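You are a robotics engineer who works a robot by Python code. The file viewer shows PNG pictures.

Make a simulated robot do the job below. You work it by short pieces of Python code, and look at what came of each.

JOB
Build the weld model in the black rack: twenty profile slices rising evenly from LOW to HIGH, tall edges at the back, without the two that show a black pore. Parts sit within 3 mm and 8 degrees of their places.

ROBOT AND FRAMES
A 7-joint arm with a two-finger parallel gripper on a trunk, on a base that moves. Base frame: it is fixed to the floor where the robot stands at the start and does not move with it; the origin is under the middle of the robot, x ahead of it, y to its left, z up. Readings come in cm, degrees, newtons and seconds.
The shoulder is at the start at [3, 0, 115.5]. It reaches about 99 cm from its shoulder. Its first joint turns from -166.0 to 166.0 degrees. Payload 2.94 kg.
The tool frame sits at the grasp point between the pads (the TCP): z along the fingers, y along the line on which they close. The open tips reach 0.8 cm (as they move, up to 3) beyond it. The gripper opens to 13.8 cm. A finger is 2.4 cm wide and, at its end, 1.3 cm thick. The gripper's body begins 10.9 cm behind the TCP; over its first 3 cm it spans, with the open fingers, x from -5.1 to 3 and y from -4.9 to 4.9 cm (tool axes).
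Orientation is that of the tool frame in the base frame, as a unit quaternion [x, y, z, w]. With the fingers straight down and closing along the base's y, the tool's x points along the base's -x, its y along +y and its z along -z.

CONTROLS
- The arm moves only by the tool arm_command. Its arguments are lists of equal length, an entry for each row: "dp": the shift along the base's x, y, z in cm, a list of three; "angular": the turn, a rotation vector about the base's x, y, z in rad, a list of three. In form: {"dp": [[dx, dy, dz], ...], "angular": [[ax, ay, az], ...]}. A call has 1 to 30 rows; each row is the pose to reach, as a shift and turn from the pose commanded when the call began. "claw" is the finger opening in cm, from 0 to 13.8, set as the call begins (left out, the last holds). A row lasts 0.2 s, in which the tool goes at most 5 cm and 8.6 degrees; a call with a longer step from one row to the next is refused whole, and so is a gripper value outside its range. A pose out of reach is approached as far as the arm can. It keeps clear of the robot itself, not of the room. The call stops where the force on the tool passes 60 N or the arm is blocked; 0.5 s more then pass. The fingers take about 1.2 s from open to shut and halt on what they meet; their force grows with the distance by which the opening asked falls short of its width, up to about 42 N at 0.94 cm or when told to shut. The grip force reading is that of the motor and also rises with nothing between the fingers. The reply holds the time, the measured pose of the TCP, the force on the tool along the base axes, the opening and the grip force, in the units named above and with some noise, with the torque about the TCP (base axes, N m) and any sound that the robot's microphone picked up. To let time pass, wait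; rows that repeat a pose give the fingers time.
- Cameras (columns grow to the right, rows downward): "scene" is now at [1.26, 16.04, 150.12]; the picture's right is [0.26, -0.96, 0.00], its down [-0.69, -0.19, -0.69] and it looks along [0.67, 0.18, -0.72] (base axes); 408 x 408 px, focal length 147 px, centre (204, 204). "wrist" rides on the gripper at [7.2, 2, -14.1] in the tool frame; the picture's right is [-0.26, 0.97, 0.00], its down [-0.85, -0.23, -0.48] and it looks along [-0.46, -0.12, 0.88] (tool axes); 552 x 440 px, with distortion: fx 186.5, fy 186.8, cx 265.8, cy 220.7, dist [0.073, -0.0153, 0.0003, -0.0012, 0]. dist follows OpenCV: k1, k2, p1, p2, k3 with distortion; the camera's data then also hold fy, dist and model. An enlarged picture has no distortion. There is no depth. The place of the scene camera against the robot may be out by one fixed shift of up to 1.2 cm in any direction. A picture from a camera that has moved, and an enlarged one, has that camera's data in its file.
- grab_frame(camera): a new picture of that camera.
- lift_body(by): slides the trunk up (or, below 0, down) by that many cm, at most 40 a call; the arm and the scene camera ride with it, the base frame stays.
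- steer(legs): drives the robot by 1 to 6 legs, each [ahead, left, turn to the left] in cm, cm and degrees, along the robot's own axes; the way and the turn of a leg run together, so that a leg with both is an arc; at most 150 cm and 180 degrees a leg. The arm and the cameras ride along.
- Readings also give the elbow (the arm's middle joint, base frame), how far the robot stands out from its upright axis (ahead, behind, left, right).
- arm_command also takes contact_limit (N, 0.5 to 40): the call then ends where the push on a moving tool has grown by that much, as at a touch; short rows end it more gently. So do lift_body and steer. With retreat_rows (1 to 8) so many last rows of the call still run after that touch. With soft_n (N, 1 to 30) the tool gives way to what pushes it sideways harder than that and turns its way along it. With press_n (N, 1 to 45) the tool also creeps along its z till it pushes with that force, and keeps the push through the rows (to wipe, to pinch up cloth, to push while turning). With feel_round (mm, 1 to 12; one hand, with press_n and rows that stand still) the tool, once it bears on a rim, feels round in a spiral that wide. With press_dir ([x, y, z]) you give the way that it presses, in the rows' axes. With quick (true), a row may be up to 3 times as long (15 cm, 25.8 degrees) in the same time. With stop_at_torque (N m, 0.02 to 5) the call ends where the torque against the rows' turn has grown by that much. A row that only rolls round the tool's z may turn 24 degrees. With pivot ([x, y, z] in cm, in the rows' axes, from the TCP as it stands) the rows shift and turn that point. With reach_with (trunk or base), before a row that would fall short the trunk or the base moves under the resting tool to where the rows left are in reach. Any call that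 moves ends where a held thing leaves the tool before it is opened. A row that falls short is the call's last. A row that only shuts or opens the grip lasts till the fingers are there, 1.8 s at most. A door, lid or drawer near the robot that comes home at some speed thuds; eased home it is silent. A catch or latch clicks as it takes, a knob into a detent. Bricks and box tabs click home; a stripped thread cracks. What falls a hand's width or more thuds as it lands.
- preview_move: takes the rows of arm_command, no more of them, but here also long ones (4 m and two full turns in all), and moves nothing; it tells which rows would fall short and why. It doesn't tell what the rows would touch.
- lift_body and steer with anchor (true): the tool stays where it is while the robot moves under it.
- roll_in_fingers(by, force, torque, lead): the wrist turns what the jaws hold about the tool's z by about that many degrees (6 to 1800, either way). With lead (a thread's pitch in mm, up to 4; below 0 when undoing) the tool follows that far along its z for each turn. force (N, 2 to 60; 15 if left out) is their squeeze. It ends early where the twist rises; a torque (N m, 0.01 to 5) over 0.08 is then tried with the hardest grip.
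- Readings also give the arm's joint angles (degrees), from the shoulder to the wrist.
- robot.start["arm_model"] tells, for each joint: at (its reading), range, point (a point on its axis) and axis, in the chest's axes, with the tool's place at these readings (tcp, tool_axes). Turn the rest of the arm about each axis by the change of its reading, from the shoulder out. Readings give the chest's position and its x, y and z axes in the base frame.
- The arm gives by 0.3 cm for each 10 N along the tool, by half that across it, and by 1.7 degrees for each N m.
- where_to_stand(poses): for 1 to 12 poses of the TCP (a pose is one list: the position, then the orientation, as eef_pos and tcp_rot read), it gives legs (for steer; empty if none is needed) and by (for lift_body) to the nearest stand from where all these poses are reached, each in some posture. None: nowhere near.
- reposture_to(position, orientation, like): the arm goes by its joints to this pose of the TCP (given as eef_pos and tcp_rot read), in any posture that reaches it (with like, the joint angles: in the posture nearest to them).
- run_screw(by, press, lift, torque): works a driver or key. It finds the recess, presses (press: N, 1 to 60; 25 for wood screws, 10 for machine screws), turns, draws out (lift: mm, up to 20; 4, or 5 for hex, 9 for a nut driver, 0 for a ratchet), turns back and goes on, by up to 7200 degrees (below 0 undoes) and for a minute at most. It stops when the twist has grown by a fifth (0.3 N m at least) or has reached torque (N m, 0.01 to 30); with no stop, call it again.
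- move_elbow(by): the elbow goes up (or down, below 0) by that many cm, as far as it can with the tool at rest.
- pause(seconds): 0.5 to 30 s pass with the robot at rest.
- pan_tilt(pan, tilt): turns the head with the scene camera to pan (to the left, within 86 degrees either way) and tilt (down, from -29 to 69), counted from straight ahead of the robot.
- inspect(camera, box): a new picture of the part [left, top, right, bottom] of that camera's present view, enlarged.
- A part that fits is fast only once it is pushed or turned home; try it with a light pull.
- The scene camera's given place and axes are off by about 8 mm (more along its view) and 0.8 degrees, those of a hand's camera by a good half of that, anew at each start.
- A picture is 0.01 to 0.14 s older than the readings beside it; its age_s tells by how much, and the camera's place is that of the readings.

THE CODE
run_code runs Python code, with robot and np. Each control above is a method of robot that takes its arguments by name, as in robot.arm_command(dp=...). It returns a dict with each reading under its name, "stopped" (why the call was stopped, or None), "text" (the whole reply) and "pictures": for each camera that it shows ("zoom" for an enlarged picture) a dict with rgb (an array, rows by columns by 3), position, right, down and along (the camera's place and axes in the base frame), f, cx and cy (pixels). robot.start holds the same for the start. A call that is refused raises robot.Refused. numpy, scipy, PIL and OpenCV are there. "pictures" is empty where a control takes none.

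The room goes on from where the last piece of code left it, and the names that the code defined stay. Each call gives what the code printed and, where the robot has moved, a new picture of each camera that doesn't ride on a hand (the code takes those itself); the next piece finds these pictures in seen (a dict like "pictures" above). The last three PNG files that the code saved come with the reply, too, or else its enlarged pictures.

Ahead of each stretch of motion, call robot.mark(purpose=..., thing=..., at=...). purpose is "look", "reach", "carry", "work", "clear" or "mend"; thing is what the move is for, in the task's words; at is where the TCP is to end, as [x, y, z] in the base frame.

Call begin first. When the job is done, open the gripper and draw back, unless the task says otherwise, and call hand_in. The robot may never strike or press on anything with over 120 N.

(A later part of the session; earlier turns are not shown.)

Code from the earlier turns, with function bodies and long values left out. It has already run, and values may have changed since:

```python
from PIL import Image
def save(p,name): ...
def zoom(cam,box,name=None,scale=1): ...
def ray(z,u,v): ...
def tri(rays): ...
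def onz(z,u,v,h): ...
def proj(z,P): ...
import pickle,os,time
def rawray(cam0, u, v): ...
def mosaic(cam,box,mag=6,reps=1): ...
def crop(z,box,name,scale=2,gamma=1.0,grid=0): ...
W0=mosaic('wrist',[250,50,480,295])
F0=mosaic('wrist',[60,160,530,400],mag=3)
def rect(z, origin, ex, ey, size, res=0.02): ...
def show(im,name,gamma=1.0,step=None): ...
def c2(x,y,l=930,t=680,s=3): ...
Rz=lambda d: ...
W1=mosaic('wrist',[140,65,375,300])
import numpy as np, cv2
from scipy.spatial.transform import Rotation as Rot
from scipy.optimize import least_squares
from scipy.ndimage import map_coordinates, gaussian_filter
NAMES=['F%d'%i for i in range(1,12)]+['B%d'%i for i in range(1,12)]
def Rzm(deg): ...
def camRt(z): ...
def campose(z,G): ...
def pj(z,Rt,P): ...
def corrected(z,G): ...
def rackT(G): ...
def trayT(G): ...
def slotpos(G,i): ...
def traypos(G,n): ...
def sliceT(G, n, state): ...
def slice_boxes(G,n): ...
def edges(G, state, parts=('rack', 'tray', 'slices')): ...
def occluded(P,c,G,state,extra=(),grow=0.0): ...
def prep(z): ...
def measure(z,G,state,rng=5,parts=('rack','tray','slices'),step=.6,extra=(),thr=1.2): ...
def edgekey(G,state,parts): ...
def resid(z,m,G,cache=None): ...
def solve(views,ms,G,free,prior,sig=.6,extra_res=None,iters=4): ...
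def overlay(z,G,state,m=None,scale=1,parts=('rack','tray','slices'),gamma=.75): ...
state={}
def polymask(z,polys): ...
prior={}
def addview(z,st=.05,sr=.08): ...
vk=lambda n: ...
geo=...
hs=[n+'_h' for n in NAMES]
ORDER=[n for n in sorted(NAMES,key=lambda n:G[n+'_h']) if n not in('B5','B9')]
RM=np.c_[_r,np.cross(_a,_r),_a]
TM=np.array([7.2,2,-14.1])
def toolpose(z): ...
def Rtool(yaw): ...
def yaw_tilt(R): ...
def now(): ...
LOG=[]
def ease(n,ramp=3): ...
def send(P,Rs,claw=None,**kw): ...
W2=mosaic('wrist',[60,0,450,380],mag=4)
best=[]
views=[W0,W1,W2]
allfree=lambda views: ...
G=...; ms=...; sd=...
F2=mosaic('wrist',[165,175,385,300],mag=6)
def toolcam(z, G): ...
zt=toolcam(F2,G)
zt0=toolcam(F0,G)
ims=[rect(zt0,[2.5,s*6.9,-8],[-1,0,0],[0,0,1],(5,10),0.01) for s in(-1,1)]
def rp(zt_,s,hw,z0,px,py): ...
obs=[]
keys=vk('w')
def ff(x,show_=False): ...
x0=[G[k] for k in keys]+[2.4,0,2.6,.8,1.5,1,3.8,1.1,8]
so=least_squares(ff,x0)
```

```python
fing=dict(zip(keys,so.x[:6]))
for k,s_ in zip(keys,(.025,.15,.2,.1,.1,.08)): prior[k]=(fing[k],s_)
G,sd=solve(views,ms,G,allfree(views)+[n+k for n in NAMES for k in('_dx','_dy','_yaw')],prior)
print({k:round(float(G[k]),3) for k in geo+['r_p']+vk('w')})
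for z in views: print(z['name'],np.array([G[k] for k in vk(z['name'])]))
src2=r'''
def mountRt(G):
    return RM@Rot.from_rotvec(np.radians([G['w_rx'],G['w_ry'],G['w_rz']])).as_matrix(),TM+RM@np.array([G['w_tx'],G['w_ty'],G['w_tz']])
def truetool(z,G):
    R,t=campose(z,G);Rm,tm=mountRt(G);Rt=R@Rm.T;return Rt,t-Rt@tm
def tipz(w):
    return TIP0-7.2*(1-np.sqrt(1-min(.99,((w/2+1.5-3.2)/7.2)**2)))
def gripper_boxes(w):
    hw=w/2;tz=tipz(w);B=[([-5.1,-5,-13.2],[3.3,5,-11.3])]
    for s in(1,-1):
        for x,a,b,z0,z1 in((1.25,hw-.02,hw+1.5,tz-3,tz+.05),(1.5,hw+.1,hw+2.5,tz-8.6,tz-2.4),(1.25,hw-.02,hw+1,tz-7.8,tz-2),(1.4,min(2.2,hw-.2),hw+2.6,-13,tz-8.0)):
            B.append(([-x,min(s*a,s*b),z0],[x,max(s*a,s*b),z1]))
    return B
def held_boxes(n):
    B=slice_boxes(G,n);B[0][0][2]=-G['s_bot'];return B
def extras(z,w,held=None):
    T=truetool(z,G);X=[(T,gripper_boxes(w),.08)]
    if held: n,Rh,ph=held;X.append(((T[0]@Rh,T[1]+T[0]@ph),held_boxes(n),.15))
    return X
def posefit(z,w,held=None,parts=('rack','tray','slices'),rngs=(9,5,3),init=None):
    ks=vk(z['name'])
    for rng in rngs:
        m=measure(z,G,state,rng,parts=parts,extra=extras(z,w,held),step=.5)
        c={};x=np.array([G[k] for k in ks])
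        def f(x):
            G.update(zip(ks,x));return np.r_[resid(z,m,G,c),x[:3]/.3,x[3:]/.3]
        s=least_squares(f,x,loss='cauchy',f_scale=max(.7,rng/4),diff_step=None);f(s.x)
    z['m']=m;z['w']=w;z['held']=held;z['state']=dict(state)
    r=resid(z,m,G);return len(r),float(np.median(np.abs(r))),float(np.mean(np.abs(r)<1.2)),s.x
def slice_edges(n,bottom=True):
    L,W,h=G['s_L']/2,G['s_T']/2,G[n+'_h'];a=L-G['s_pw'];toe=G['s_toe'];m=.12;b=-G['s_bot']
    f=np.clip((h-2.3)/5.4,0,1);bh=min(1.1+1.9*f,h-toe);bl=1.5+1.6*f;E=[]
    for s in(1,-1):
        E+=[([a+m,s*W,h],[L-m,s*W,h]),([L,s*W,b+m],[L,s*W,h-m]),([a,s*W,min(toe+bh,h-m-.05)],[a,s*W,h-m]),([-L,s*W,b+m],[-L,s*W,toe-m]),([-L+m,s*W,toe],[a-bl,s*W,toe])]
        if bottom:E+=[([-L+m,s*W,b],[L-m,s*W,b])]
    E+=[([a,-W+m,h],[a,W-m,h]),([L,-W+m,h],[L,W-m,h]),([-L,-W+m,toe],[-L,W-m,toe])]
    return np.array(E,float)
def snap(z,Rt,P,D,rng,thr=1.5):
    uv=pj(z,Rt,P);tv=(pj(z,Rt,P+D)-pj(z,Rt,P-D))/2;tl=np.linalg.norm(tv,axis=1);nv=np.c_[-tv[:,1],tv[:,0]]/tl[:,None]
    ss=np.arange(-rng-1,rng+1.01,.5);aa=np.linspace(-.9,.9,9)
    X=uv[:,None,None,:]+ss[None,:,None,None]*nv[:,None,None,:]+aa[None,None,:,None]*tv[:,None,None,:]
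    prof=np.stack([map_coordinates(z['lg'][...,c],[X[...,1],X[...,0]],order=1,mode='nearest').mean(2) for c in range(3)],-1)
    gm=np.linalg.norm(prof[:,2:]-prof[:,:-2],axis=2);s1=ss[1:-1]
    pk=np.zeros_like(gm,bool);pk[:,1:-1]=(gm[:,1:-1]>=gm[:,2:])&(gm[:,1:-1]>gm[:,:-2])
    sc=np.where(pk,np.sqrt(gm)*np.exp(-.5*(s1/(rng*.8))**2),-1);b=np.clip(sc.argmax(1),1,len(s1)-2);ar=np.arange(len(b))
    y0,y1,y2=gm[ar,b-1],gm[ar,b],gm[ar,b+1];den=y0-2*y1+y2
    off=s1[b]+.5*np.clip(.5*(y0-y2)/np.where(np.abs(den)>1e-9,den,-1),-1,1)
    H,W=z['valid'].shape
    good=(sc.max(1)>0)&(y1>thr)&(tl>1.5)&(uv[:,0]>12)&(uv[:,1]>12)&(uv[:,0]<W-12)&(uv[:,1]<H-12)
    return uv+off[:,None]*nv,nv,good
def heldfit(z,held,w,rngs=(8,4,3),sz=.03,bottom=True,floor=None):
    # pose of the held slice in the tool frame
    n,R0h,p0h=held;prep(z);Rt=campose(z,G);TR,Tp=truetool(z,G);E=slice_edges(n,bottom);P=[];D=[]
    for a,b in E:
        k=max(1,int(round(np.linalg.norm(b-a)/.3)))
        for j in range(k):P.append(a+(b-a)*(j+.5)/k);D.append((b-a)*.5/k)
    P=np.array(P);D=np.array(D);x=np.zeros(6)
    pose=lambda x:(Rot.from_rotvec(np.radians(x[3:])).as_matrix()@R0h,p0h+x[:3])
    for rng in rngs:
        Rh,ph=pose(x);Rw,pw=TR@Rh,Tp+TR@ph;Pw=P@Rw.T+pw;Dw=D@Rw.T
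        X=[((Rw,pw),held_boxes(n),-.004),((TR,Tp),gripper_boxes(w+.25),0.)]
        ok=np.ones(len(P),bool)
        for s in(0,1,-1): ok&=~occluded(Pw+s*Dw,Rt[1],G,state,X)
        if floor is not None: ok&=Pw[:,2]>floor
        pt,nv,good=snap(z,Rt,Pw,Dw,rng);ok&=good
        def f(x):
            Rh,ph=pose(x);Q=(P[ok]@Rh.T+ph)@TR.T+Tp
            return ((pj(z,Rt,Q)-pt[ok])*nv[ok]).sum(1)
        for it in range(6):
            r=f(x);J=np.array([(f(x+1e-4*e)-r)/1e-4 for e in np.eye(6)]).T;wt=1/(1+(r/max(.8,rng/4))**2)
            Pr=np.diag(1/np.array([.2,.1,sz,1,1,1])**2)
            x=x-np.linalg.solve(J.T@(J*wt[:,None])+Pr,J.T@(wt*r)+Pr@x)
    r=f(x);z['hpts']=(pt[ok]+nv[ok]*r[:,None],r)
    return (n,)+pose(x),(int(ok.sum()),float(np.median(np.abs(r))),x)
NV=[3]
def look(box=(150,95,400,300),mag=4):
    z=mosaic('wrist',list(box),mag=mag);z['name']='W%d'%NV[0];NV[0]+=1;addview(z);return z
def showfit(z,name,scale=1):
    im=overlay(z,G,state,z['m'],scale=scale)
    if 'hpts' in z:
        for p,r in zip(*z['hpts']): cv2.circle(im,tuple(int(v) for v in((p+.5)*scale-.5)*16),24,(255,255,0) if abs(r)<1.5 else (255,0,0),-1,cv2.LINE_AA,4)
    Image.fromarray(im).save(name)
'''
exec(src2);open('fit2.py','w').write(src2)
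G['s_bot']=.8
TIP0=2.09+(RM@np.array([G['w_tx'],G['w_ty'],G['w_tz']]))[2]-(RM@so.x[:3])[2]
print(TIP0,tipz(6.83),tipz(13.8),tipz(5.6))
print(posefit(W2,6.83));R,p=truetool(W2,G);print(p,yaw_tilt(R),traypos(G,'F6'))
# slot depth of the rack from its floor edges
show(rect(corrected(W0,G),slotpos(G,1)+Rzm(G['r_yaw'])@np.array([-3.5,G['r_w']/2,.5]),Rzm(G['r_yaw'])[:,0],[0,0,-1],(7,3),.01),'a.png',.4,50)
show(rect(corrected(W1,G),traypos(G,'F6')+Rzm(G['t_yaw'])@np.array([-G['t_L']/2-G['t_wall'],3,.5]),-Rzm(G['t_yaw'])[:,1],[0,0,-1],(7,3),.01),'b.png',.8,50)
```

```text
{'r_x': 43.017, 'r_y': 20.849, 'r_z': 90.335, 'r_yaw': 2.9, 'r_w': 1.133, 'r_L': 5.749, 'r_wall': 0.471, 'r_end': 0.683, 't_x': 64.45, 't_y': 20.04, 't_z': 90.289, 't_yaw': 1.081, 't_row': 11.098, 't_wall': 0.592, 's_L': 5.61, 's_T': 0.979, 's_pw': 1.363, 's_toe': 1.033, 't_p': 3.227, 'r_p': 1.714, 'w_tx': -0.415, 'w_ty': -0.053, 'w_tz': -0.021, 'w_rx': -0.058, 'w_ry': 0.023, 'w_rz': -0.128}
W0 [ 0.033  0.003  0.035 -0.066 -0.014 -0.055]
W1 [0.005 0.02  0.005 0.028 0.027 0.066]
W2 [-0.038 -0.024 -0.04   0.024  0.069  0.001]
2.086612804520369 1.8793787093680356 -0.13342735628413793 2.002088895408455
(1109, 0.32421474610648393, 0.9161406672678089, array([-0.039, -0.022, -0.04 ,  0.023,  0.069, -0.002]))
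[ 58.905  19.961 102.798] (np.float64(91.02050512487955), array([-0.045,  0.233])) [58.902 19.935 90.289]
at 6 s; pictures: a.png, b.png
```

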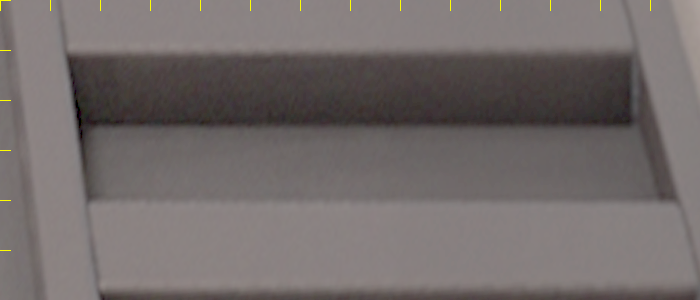

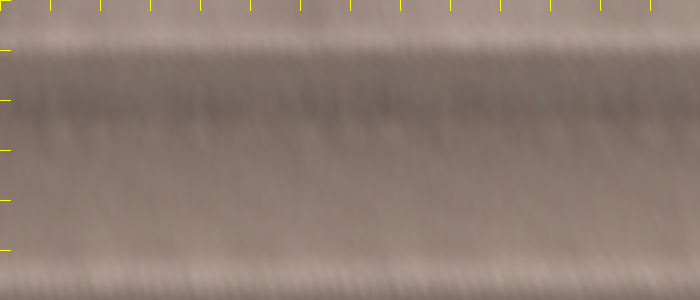

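```python
def send(P,Rs,frm=None,claw=None,quiet=False,**kw):
    R0_,p0=frm if frm is not None else now()
    dp=[[float(x) for x in p-p0] for p in P];an=[[float(x) for x in Rot.from_matrix(R@R0_.T).as_rotvec()] for R in Rs]
    if claw is not None: kw['claw']=claw
    r=robot.arm_command(dp=dp,angular=an,**kw)
    R,p=now()
    LOG.append(dict(r={k:v for k,v in r.items() if k!='pictures'},R=R,p=p,target=P[-1]))
    y,t=yaw_tilt(R)
    if not quiet: print('  t',r['clock'],'stop',r['stopped'],'err',p-P[-1],'yaw %.2f'%y,'tilt',t,'F',r['ft_force'],'w',r['gripper_width'],r['finger_force'])
    return r
def slerp(Ra,Rb,s): return Rot.from_rotvec(Rot.from_matrix(Rb@Ra.T).as_rotvec()*s).as_matrix()@Ra
def line(frm,to,n,**kw):
    s=ease(n,min(3,n/2)) if n>2 else np.arange(1,n+1)/n
    return send([frm[1]+(to[1]-frm[1])*k for k in s],[slerp(frm[0],to[0],k) for k in s],frm=frm,**kw)
OFF=.3;TIPH=.25
def grasp_pose(n,side):
    # side +1: camera towards HIGH (yaw +90), -1: towards LOW
    R,t=sliceT(G,n,state);yaw=G['t_yaw']+G[n+'_yaw']+90*side
    return Rtool(yaw),t+R@np.array([0,-OFF,TIPH+tipz(5.6)])
gp=grasp_pose('F6',1);print(gp[1])
line(truetool(W2,G),(gp[0],gp[1]+[0,0,1.25]),6,claw=6.8)
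z=look();print(posefit(z,6.83));T=truetool(z,G);print(T[1]-gp[1],yaw_tilt(T[0]));showfit(z,'a.png')
S=mosaic('scene',[240,175,308,243]);crop(S,[0,0,408,408],'b.png',2.5)
```

```text
[58.904 19.639 92.541]
  t 7.1 stop None err [ 0.093 -0.046  0.126] yaw 90.89 tilt [ 0.014 -0.154] F [0.3, -0.8, 0.5] w 6.83 0.0
(209, 0.31561373040936286, 0.937799043062201, array([ 0.087, -0.053, -0.171,  0.163, -0.001, -0.024]))
[ 0.183 -0.059  1.226] (np.float64(90.86249568718023), array([ 0.177, -0.155]))
at 7 s; pictures: scene, a.png, b.png
```

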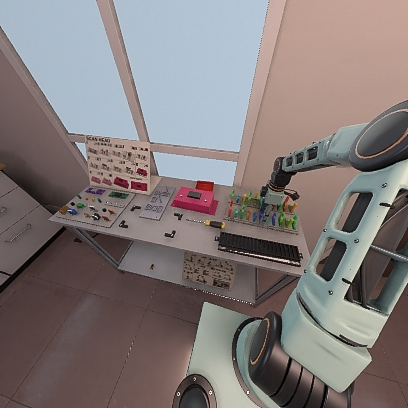

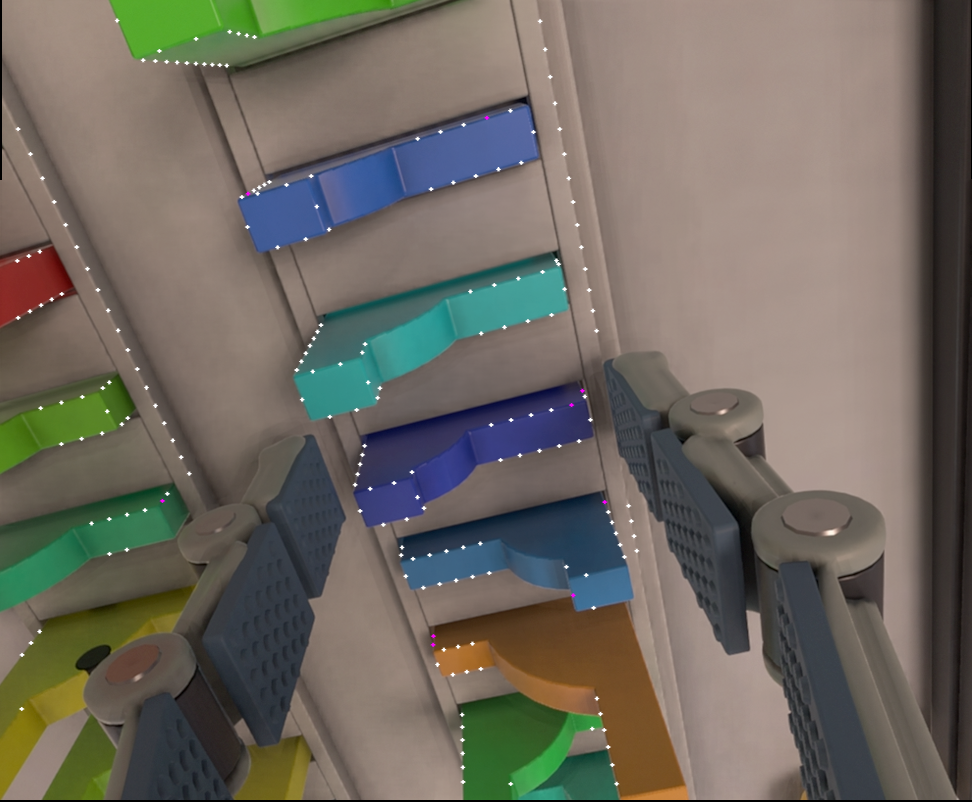

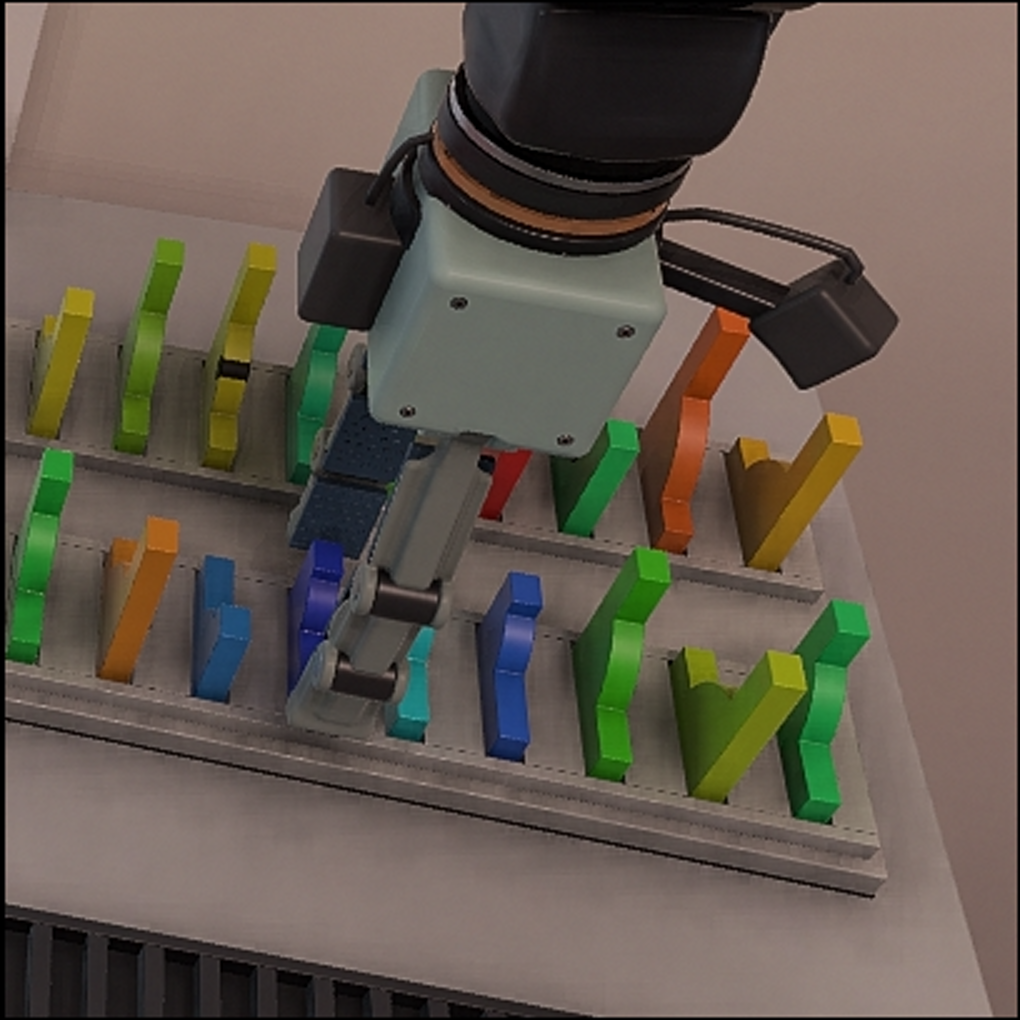

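```python
r=line(T,gp,3,contact_limit=6)
z=look();print(posefit(z,6.83));T=truetool(z,G);print(T[1]-gp[1],yaw_tilt(T[0]));showfit(z,'a.png')
```

```text
t 8.1 stop None err [-0.169 -0.136  0.218] yaw 90.93 tilt [ 0.006 -0.25 ] F [0.5, -0.4, 0.0] w 6.83 0.3
(183, 0.3743954258547192, 0.912568306010929, array([ 0.135,  0.032, -0.203,  0.169,  0.056, -0.067]))
[-0.039 -0.065  0.036] (np.float64(90.86020958189576), array([ 0.174, -0.194]))
at 8 s; pictures: scene, a.png
```

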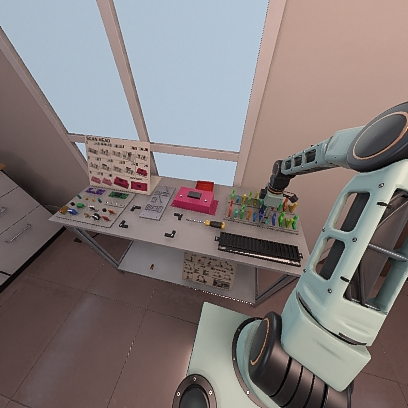

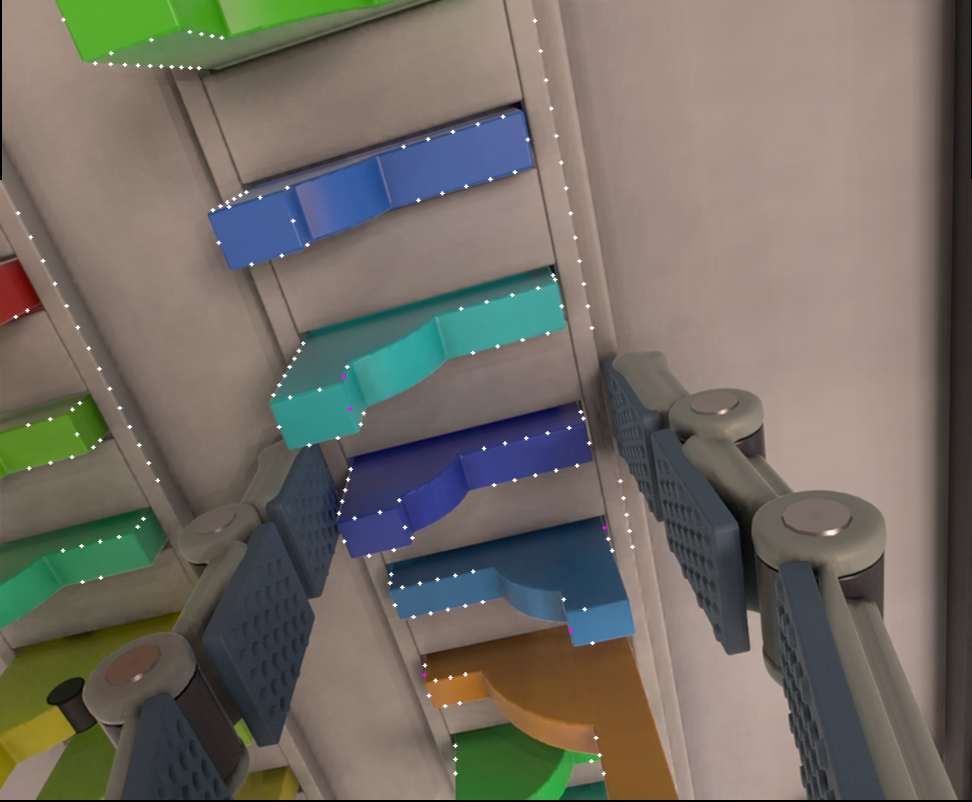

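```python
def hold(claw,n=3,**kw):
    r=robot.arm_command(dp=[[0,0,0]]*n,angular=[[0,0,0]]*n,claw=claw,**kw)
    print('  t',r['clock'],'stop',r['stopped'],'F',r['ft_force'],'tq',r['torque'],'w',r['gripper_width'],r['finger_force']);return r
r=hold(5.05,1)
z=look();print(posefit(z,r['gripper_width']));T=truetool(z,G);print(T[1]-gp[1],yaw_tilt(T[0]));showfit(z,'a.png')
Rs,ps=sliceT(G,'F6',state);held=('F6',T[0].T@Rs,T[0].T@(ps-T[1]));print(held)
```

```text
t 8.9 stop None F [-1.5, -0.5, 3.2] tq [-0.03, 0.02, -0.01] w 5.59 20.0
(172, 0.3958504679503523, 0.9127906976744186, array([ 0.05 , -0.064, -0.309,  0.125,  0.061, -0.029]))
[-0.077 -0.077  0.18 ] (np.float64(91.37174429159005), array([ 0.124, -0.12 ]))
('F6', array([[ 0.006, -1.   , -0.002],
       [-1.   , -0.006, -0.002],
       [ 0.002,  0.002, -1.   ]]), array([-0.37 , -0.076,  2.433]))
at 9 s; pictures: scene, a.png
```

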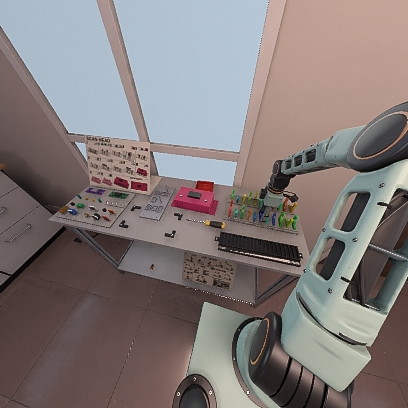

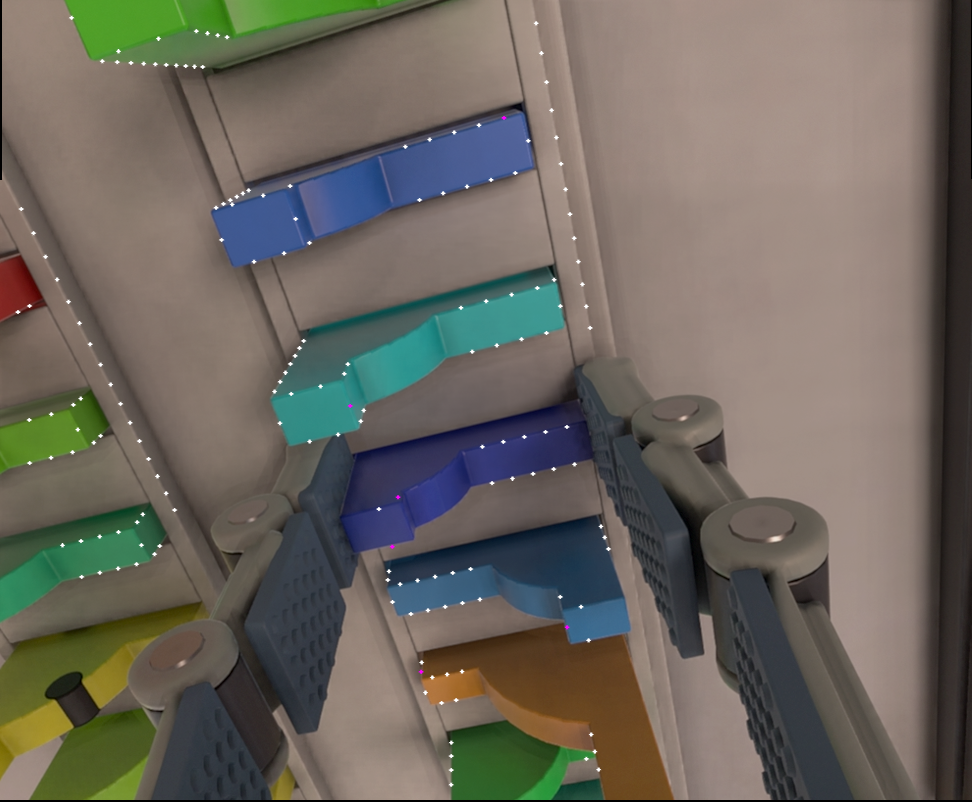

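```python
Wg=z
Z=mosaic('wrist',[205,160,340,260],mag=6,reps=2);Z['name']=Wg['name']
zt=toolcam(Z,G)
im=np.asarray(Z['rgb']).copy();im=cv2.resize((255*(im/255.)**.7).astype(np.uint8),None,fx=2,fy=2,interpolation=cv2.INTER_CUBIC)
for s in(1,-1):
    for zz,c in((tipz(5.6),(255,255,0)),(2.433,(255,0,0))):
        for xx in(1.17,-1.17):
            p=proj(zt,np.array([xx,s*2.8,zz]))[0]*2+.5;cv2.circle(im,(int(p[0]),int(p[1])),2,c,-1)
    for dz,dy in((3.561,1.393),(7.543,1.497)):
        p=proj(zt,np.array([1.29,s*(2.8+dy),tipz(5.6)-dz]))[0]*2+.5;cv2.circle(im,(int(p[0]),int(p[1])),2,(0,255,255),-1)
Image.fromarray(im).save('a.png')
S=mosaic('scene',[232,185,300,253],reps=3);crop(S,[110,90,290,270],'b.png',6)
```

```text
at 9 s; pictures: a.png, b.png
```

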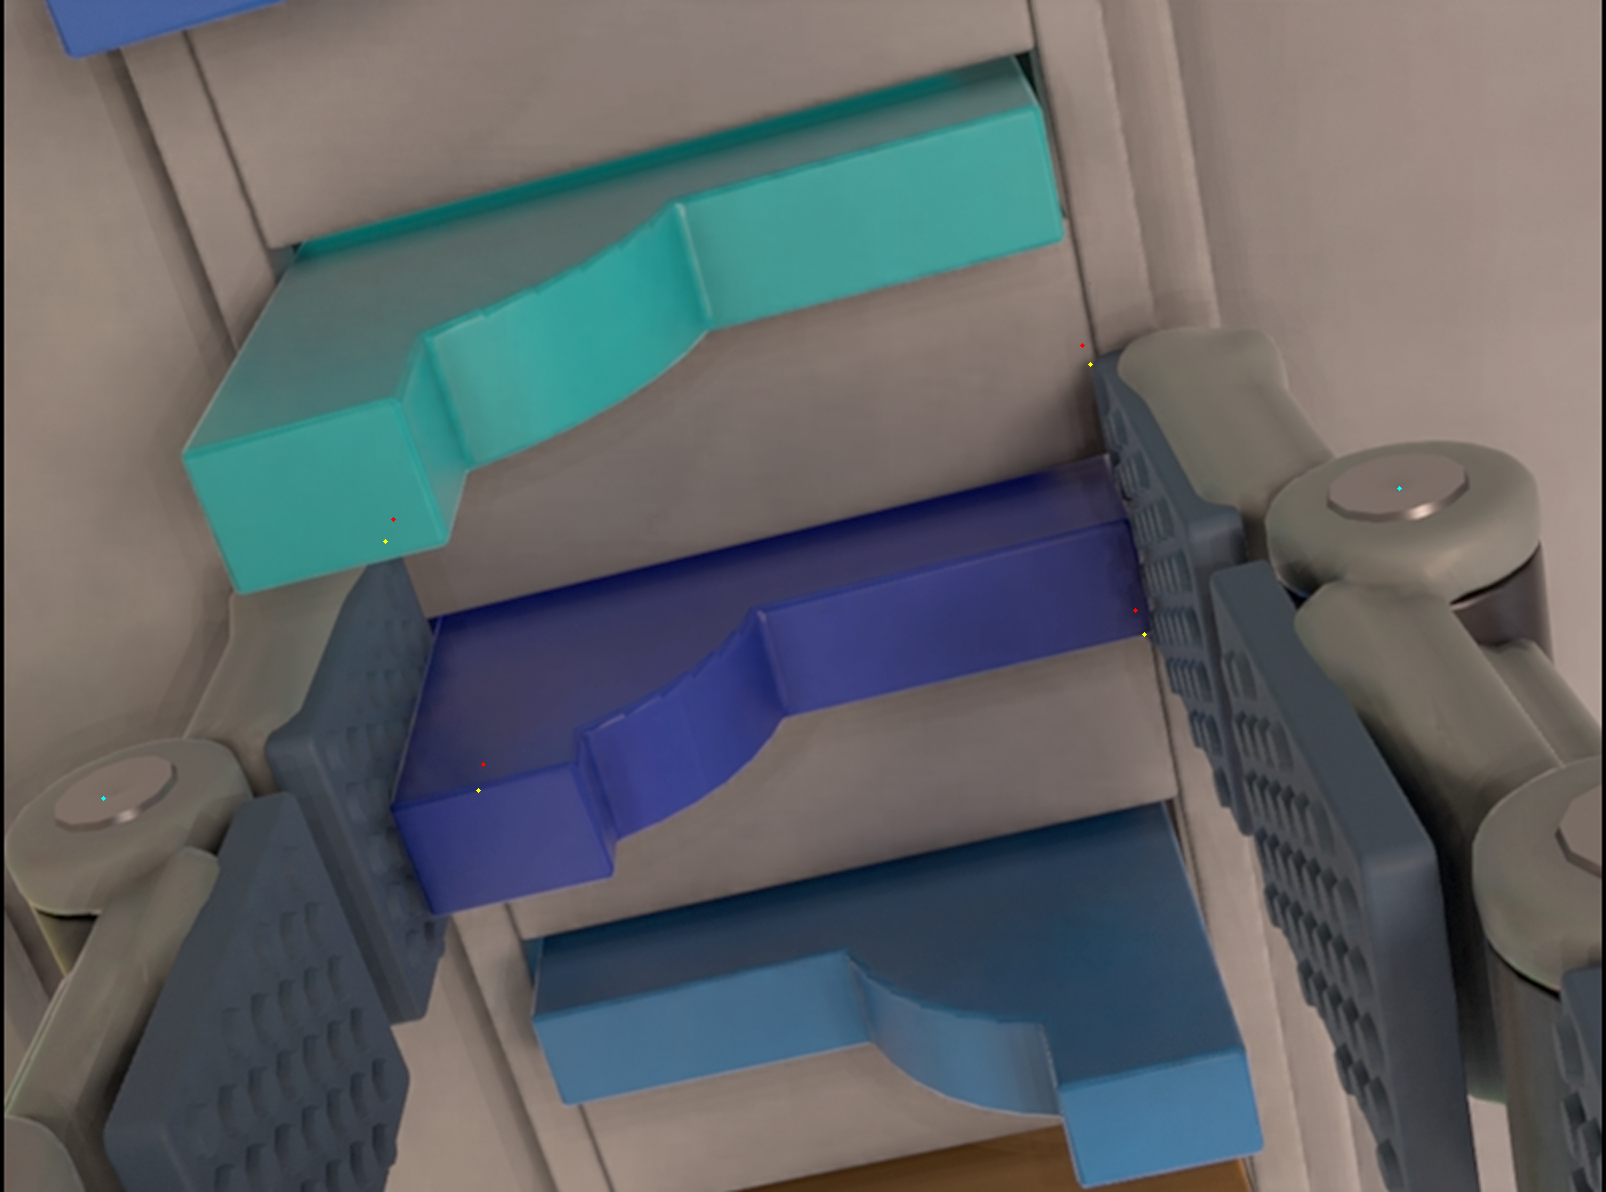

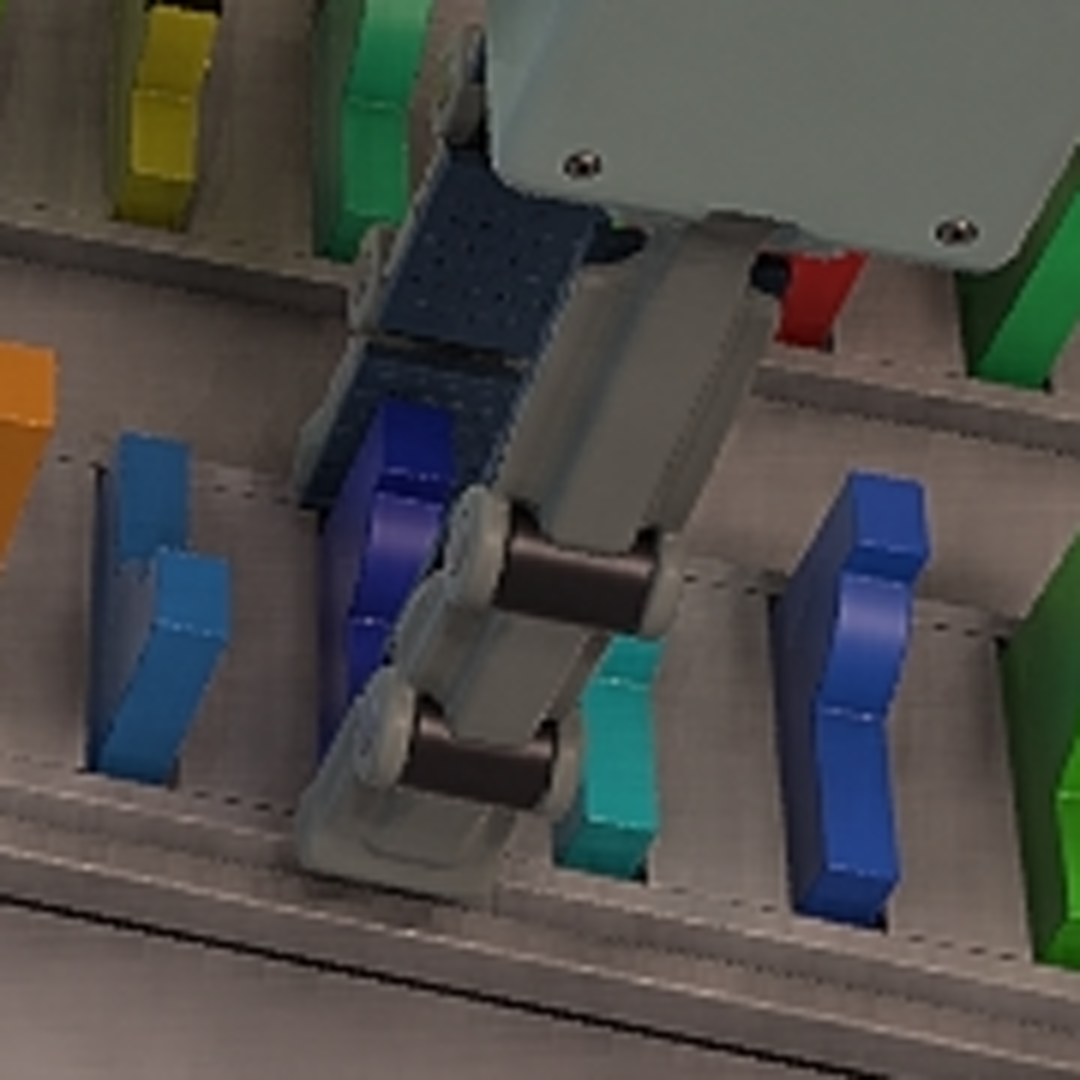

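```python
TIP0+=0.43
src3=r'''
def boxpts(B,step=.6):
    P=[]
    for lo,hi in B:
        ax=[np.linspace(a,b,max(2,int(np.ceil((b-a)/step))+1)) for a,b in zip(lo,hi)]
        g=np.stack(np.meshgrid(*ax,indexing='ij'),-1).reshape(-1,3)
        P.append(g[(np.isclose(g,lo)|np.isclose(g,hi)).sum(1)>=1])
    return np.vstack(P)
def bodypts(w,held=None):
    hw=w/2;tz=tipz(w);B=[]
    for s in(1,-1):
        for x,a,b,z0,z1 in((1.2,hw,hw+1.5,tz-8,tz),(1.45,hw+.35,hw+2.5,tz-8.6,tz-2.6)):
            B.append(([-x,min(s*a,s*b),z0],[x,max(s*a,s*b),z1]))
    P=boxpts(B,.7)
    if held:P=np.vstack([P,boxpts(held_boxes(held[0]),.6)@held[1].T+held[2]])
    return P
def clearance(P,skip=()):
    d=np.full(len(P),9.)
    c=P.mean(0)
    for n in NAMES:
        if state.get(n)=='hand' or n in skip: continue
        R,t=sliceT(G,n,state)
        if np.linalg.norm((t-c)[:2])>11: continue
        Q=(P-t)@R
        for lo,hi in slice_boxes(G,n):
            e=np.maximum(np.array(lo)-Q,Q-np.array(hi));d=np.minimum(d,np.linalg.norm(np.maximum(e,0),axis=1)+np.minimum(e.max(1),0))
    for lo,hi in(([48.5,35.5,88],[54.5,60,92]),([56,42,88],[72,62,96])):
        e=np.maximum(np.array(lo)-P,P-np.array(hi));d=np.minimum(d,np.linalg.norm(np.maximum(e,0),axis=1))
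    return d.min()
def arcpath(a,b,za,zb,ha,hb):
    # straight up by ha, a Bezier arch with its handles at heights za, zb, straight down by hb
    A=a+[0,0,ha];B=b+[0,0,hb];A1=np.r_[a[:2],max(za,A[2]+.8)];B1=np.r_[b[:2],max(zb,B[2]+.8)]
    t=np.linspace(0,1,120)[:,None]
    C=(1-t)**3*A+3*t*(1-t)**2*A1+3*t*t*(1-t)*B1+t**3*B
    return np.vstack([np.linspace(a,A,25)[:-1],C,np.linspace(B,b,25)[1:]])
def timed(C,ya,yb,vmax=3.6,acc=1.1,wmax=8.3):
    s=np.r_[0,np.cumsum(np.linalg.norm(np.diff(C,axis=0),axis=1))]+np.arange(len(C))*1e-9
    hp=np.linalg.norm((C-C[0])[:,:2],axis=1)/max(1e-6,np.linalg.norm((C[-1]-C[0])[:2]))
    u=np.clip((s-s[24])/(s[-25]-s[24]),0,1)
    k=np.linspace(0,1,201);v=np.minimum(1,np.minimum(k,1-k)/.1);yaw=ya+(yb-ya)*np.interp(u,k,(np.cumsum(v)-v[0])/(v.sum()-v[0]))
    ds=np.diff(s);dy=np.abs(np.diff(yaw))
    tg=np.diff(C,axis=0)/ds[:,None];cur=np.r_[0,np.linalg.norm(np.diff(tg,axis=0),axis=1)/ds[1:]]
    vm=np.minimum(np.minimum(vmax,wmax*ds/np.maximum(dy,1e-9)),np.sqrt(1.3/np.maximum(cur,1e-6)));vm=np.r_[.25,np.minimum(vm[1:],vm[:-1]),.15]
    for i in range(1,len(vm)): vm[i]=min(vm[i],np.sqrt(vm[i-1]**2+2*acc*ds[i-1]))
    for i in range(len(vm)-2,-1,-1): vm[i]=min(vm[i],np.sqrt(vm[i+1]**2+2*acc*.8*ds[i]))
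    t=np.r_[0,np.cumsum(2*ds/(vm[1:]+vm[:-1]))];n=int(np.ceil(t[-1]));tt=np.arange(1,n+1)/n*t[-1]
    return np.stack([np.interp(tt,t,C[:,k]) for k in range(3)],1),np.interp(tt,t,yaw),yaw,s[-1]
def plan(a,b,ya,yb,w,held=None,ha0=1.2,hb0=.6,margin=1.2):
    Pb=bodypts(w,held);low=Pb[:,2].max();zmin=G['r_z']+low+1.0;cands=[]
    for ha in(ha0,ha0+1.5,ha0+3,ha0+4.5,ha0+6,ha0+7.5):
        for hb in(hb0,hb0+1.5,hb0+3,hb0+4.5,hb0+6,hb0+7.5):
            for ea,eb in((3,3),(5,3),(3,5),(5,5),(8,3),(3,8),(8,8),(11,4),(4,11)):
                C=arcpath(a,b,a[2]+ha+ea,b[2]+hb+eb,ha,hb);L=np.linalg.norm(np.diff(C,axis=0),axis=1).sum()
                cands.append((L+.1*(ha+hb),ha,hb,ea,eb,C))
    cands.sort(key=lambda c:c[0]);last=60
    for L,ha,hb,ea,eb,C in cands:
        P,Y,yaw,_=timed(C,ya,yb);ok=True;mn=9
        ids=list(range(24,len(C)-24,2));ids.sort(key=lambda i:abs(i-last))
        for i in ids:
            de=min(np.linalg.norm((C[i]-a)[:2])+abs(yaw[i]-ya)*.06,np.linalg.norm((C[i]-b)[:2])+abs(yaw[i]-yb)*.06)
            c=clearance(Pb@Rtool(yaw[i]).T+C[i])
            if c<min(margin,.25+.5*de) or (de>1.5 and C[i,2]<zmin): ok=False;last=i;break
            if de>2:mn=min(mn,c)
        if ok:
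            print('  plan ha %.1f hb %.1f e %d %d len %.1f apex %.1f rows %d clear %.2f'%(ha,hb,ea,eb,L,C[:,2].max(),len(P),mn));return P,Y
    raise RuntimeError('no path')
def runpath(frm,P,Y,Rend,claw=None):
    # the start's and the end's small leans are blended along the way
    ya=yaw_tilt(frm[0])[0];Ea=frm[0]@Rtool(ya).T;Eb=Rend@Rtool(Y[-1]).T
    Rs=[slerp(Ea,Eb,min(1,(k+1)/len(P)*1.3))@Rtool(y) for k,y in enumerate(Y)]
    dp=[[float(x) for x in p-frm[1]] for p in P];an=[]
    for R,y in zip(Rs,Y):
        v=Rot.from_matrix(R@frm[0].T).as_rotvec()
        if abs(y-ya)>90 and v[2]*(y-ya)<0: v=v*(1-2*np.pi/np.linalg.norm(v))
        an.append([float(x) for x in v])
    pv=robot.preview_move(dp=dp,angular=an)['text']
    if 'every row is in reach' not in pv: raise RuntimeError(pv)
    kw={} if claw is None else dict(claw=claw)
    r=robot.arm_command(dp=dp,angular=an,**kw);R,p=now()
    LOG.append(dict(r={k:v for k,v in r.items() if k!='pictures'},R=R,p=p,target=P[-1]))
    print('  t',r['clock'],'stop',r['stopped'],'err',p-P[-1],'F',r['ft_force'],'w',r['gripper_width'],r['finger_force'],'j',r['joint angles'])
    return r
def place_pose(held,i,up=0.):
    # tool pose that puts the held slice square in slot i, its base line up cm above its seat
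    n,Rh,ph=held;Rr,_=rackT(G);R=Rr@Rh.T
    return R,slotpos(G,i)+np.array([0,0,G['r_dz']+up])-R@ph
'''
exec(src3);open('fit3.py','w').write(src3)
G['s_bot']=.72
state['F6']='hand'
hv=place_pose(held,0,G['s_bot']+.5);print(hv[1],yaw_tilt(hv[0]))
t0=time.time();P,Y=plan(T[1],hv[1],yaw_tilt(T[0])[0],yaw_tilt(hv[0])[0],5.6,held);print(time.time()-t0);print(np.c_[P,Y])
```

```text
[42.134 36.736 93.988] (np.float64(93.26651384486647), array([ 0.128, -0.116]))
  plan ha 4.2 hb 0.6 e 11 4 len 34.5 apex 102.1 rows 14 clear 1.67
0.8094658851623535
[[ 58.827  19.563  93.495  91.372]
 [ 58.827  19.563  95.318  91.372]
 [ 58.763  19.629  98.03   91.389]
 [ 58.1    20.31  100.159  91.522]
 [ 56.726  21.724 101.52   91.697]
 [ 54.517  23.997 102.093  91.93 ]
 [ 52.071  26.513 101.84   92.184]
 [ 49.675  28.977 101.075  92.438]
 [ 47.35   31.37   99.947  92.692]
 [ 45.141  33.642  98.499  92.944]
 [ 43.449  35.383  96.997  93.15 ]
 [ 42.429  36.432  95.62   93.253]
 [ 42.134  36.736  94.548  93.267]
 [ 42.134  36.736  93.988  93.267]]
at 9 s; pictures: none, as the robot has not moved
```

```python
robot.mark(purpose="carry",thing="slice 1 (dark blue) to the LOW slot of the black rack",at=[float(x) for x in place_pose(held,0)[1]])
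r=runpath(T,P,Y,hv[0])
z=look();print(posefit(z,5.6,held));T=truetool(z,G);print(T[1]-hv[1],yaw_tilt(T[0]))
h2,info=heldfit(z,held,5.6);print(h2,info);showfit(z,'a.png',1.5)
```

```text
t 12.0 stop None err [-0.257 -0.067 -0.064] F [-0.1, -0.4, -0.1] w 5.59 19.9 j [1.2, 22.3, 28.2, 125.7, -17.7, 36.0, -53.2]
(160, 0.22366363408910697, 0.9375, array([ 0.021,  0.194, -0.096,  0.047, -0.024, -0.062]))
[-0.222  0.138 -0.153] (np.float64(92.74802970611437), array([-0.037,  0.169]))
('F6', array([[ 0.011, -1.   , -0.001],
       [-1.   , -0.011,  0.006],
       [-0.006,  0.001, -1.   ]]), array([-0.348,  0.02 ,  2.457])) (66, 0.2867958081718356, array([ 0.021,  0.096,  0.023,  0.487, -0.081,  0.239]))
at 12 s; pictures: scene, a.png
```

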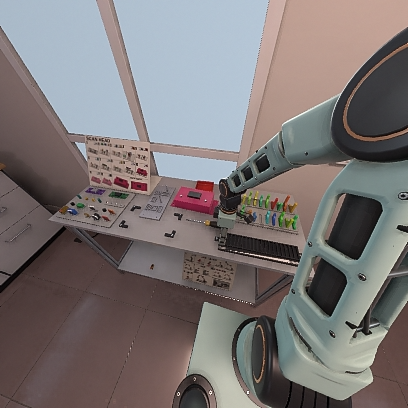

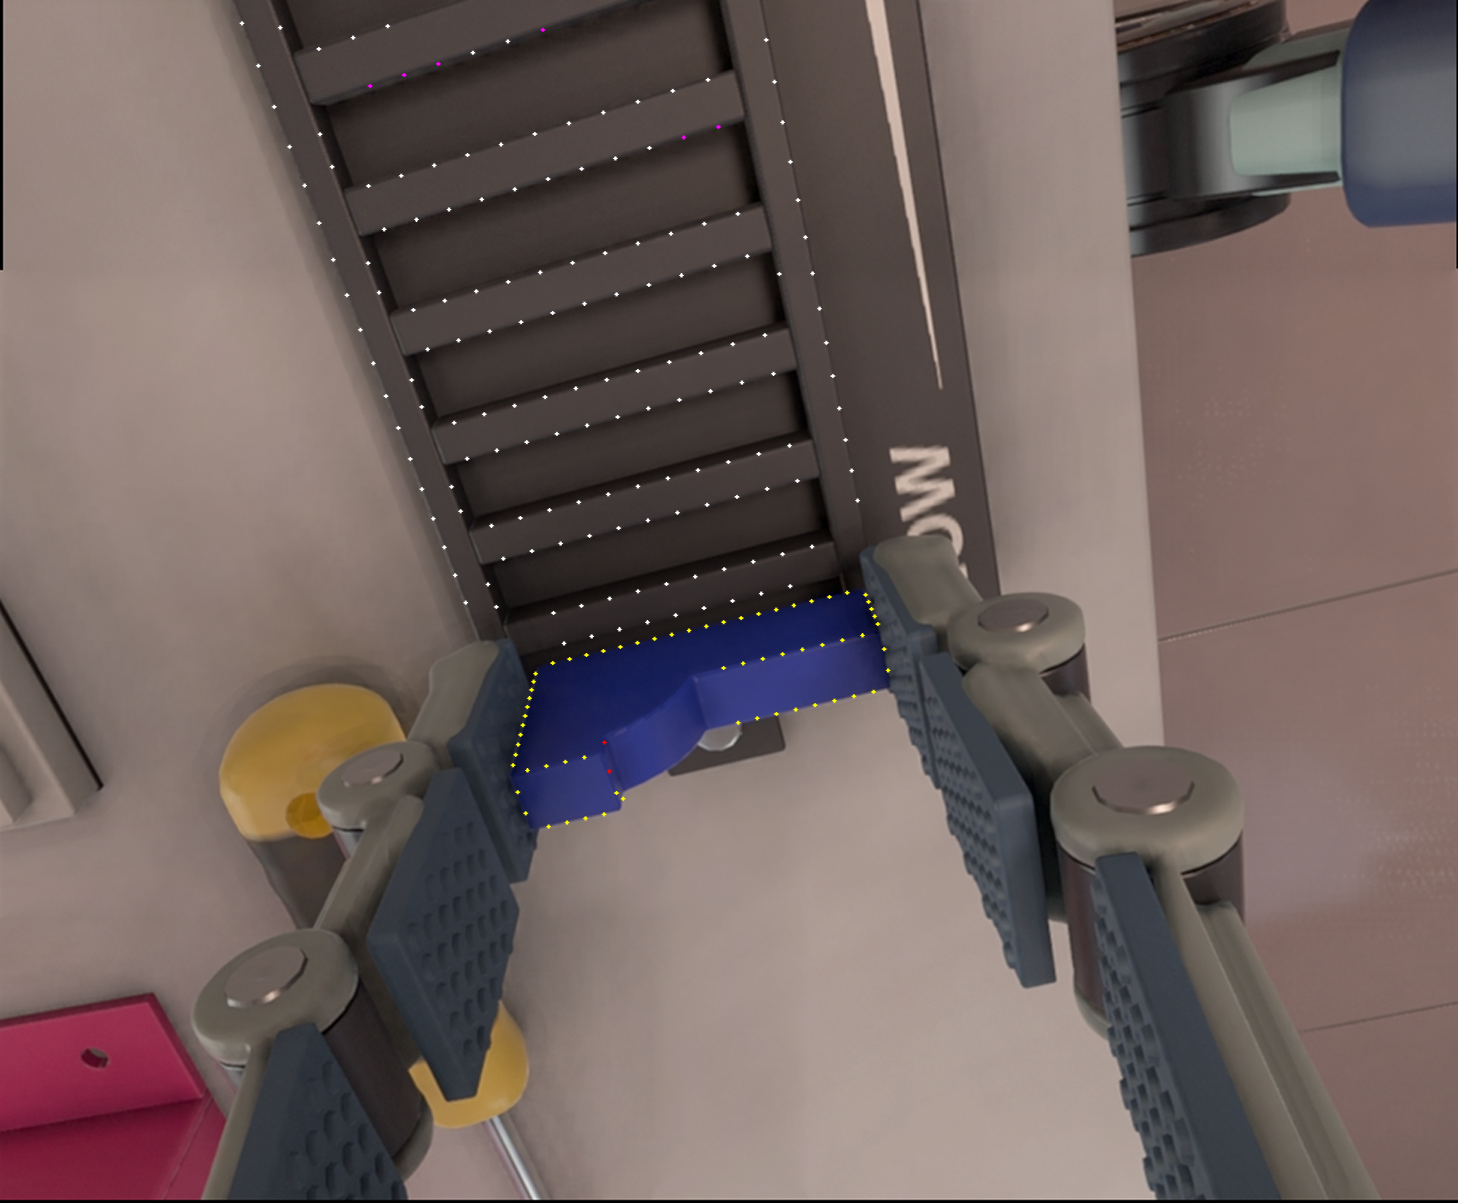

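```python
def slice_err(T,held,i):
    n,Rh,ph=held;Rr,_=rackT(G);Rw=T[0]@Rh;pw=T[1]+T[0]@ph+Rw@np.array([0,0,-G['s_bot']])
    return Rr.T@(pw-slotpos(G,i)),np.degrees(Rot.from_matrix(Rr.T@Rw).as_rotvec())
held=h2;print(slice_err(T,held,0))
hv=place_pose(held,0,G['s_bot']+.22)
r=line(T,hv,2)
z=look();print(posefit(z,5.6,held));T=truetool(z,G)
h2,info=heldfit(z,held,5.6);print(info);print(slice_err(T,h2,0));showfit(z,'a.png',1.5)
```

```text
(array([-0.318,  0.12 ,  0.322]), array([-0.069, -0.193, -0.758]))
  t 12.6 stop None err [ 0.066 -0.136  0.136] yaw 93.70 tilt [0.028 0.217] F [0.0, -0.2, -0.2] w 5.59 19.3
(152, 0.20689600988426288, 0.875, array([-0.116,  0.13 , -0.125,  0.029, -0.005, -0.11 ]))
(66, 0.24543271445831727, array([-0.007,  0.003,  0.016,  0.123,  0.066,  0.05 ]))
(array([-0.027,  0.009,  0.22 ]), array([-0.034, -0.278,  0.038]))
at 13 s; pictures: scene, a.png
```

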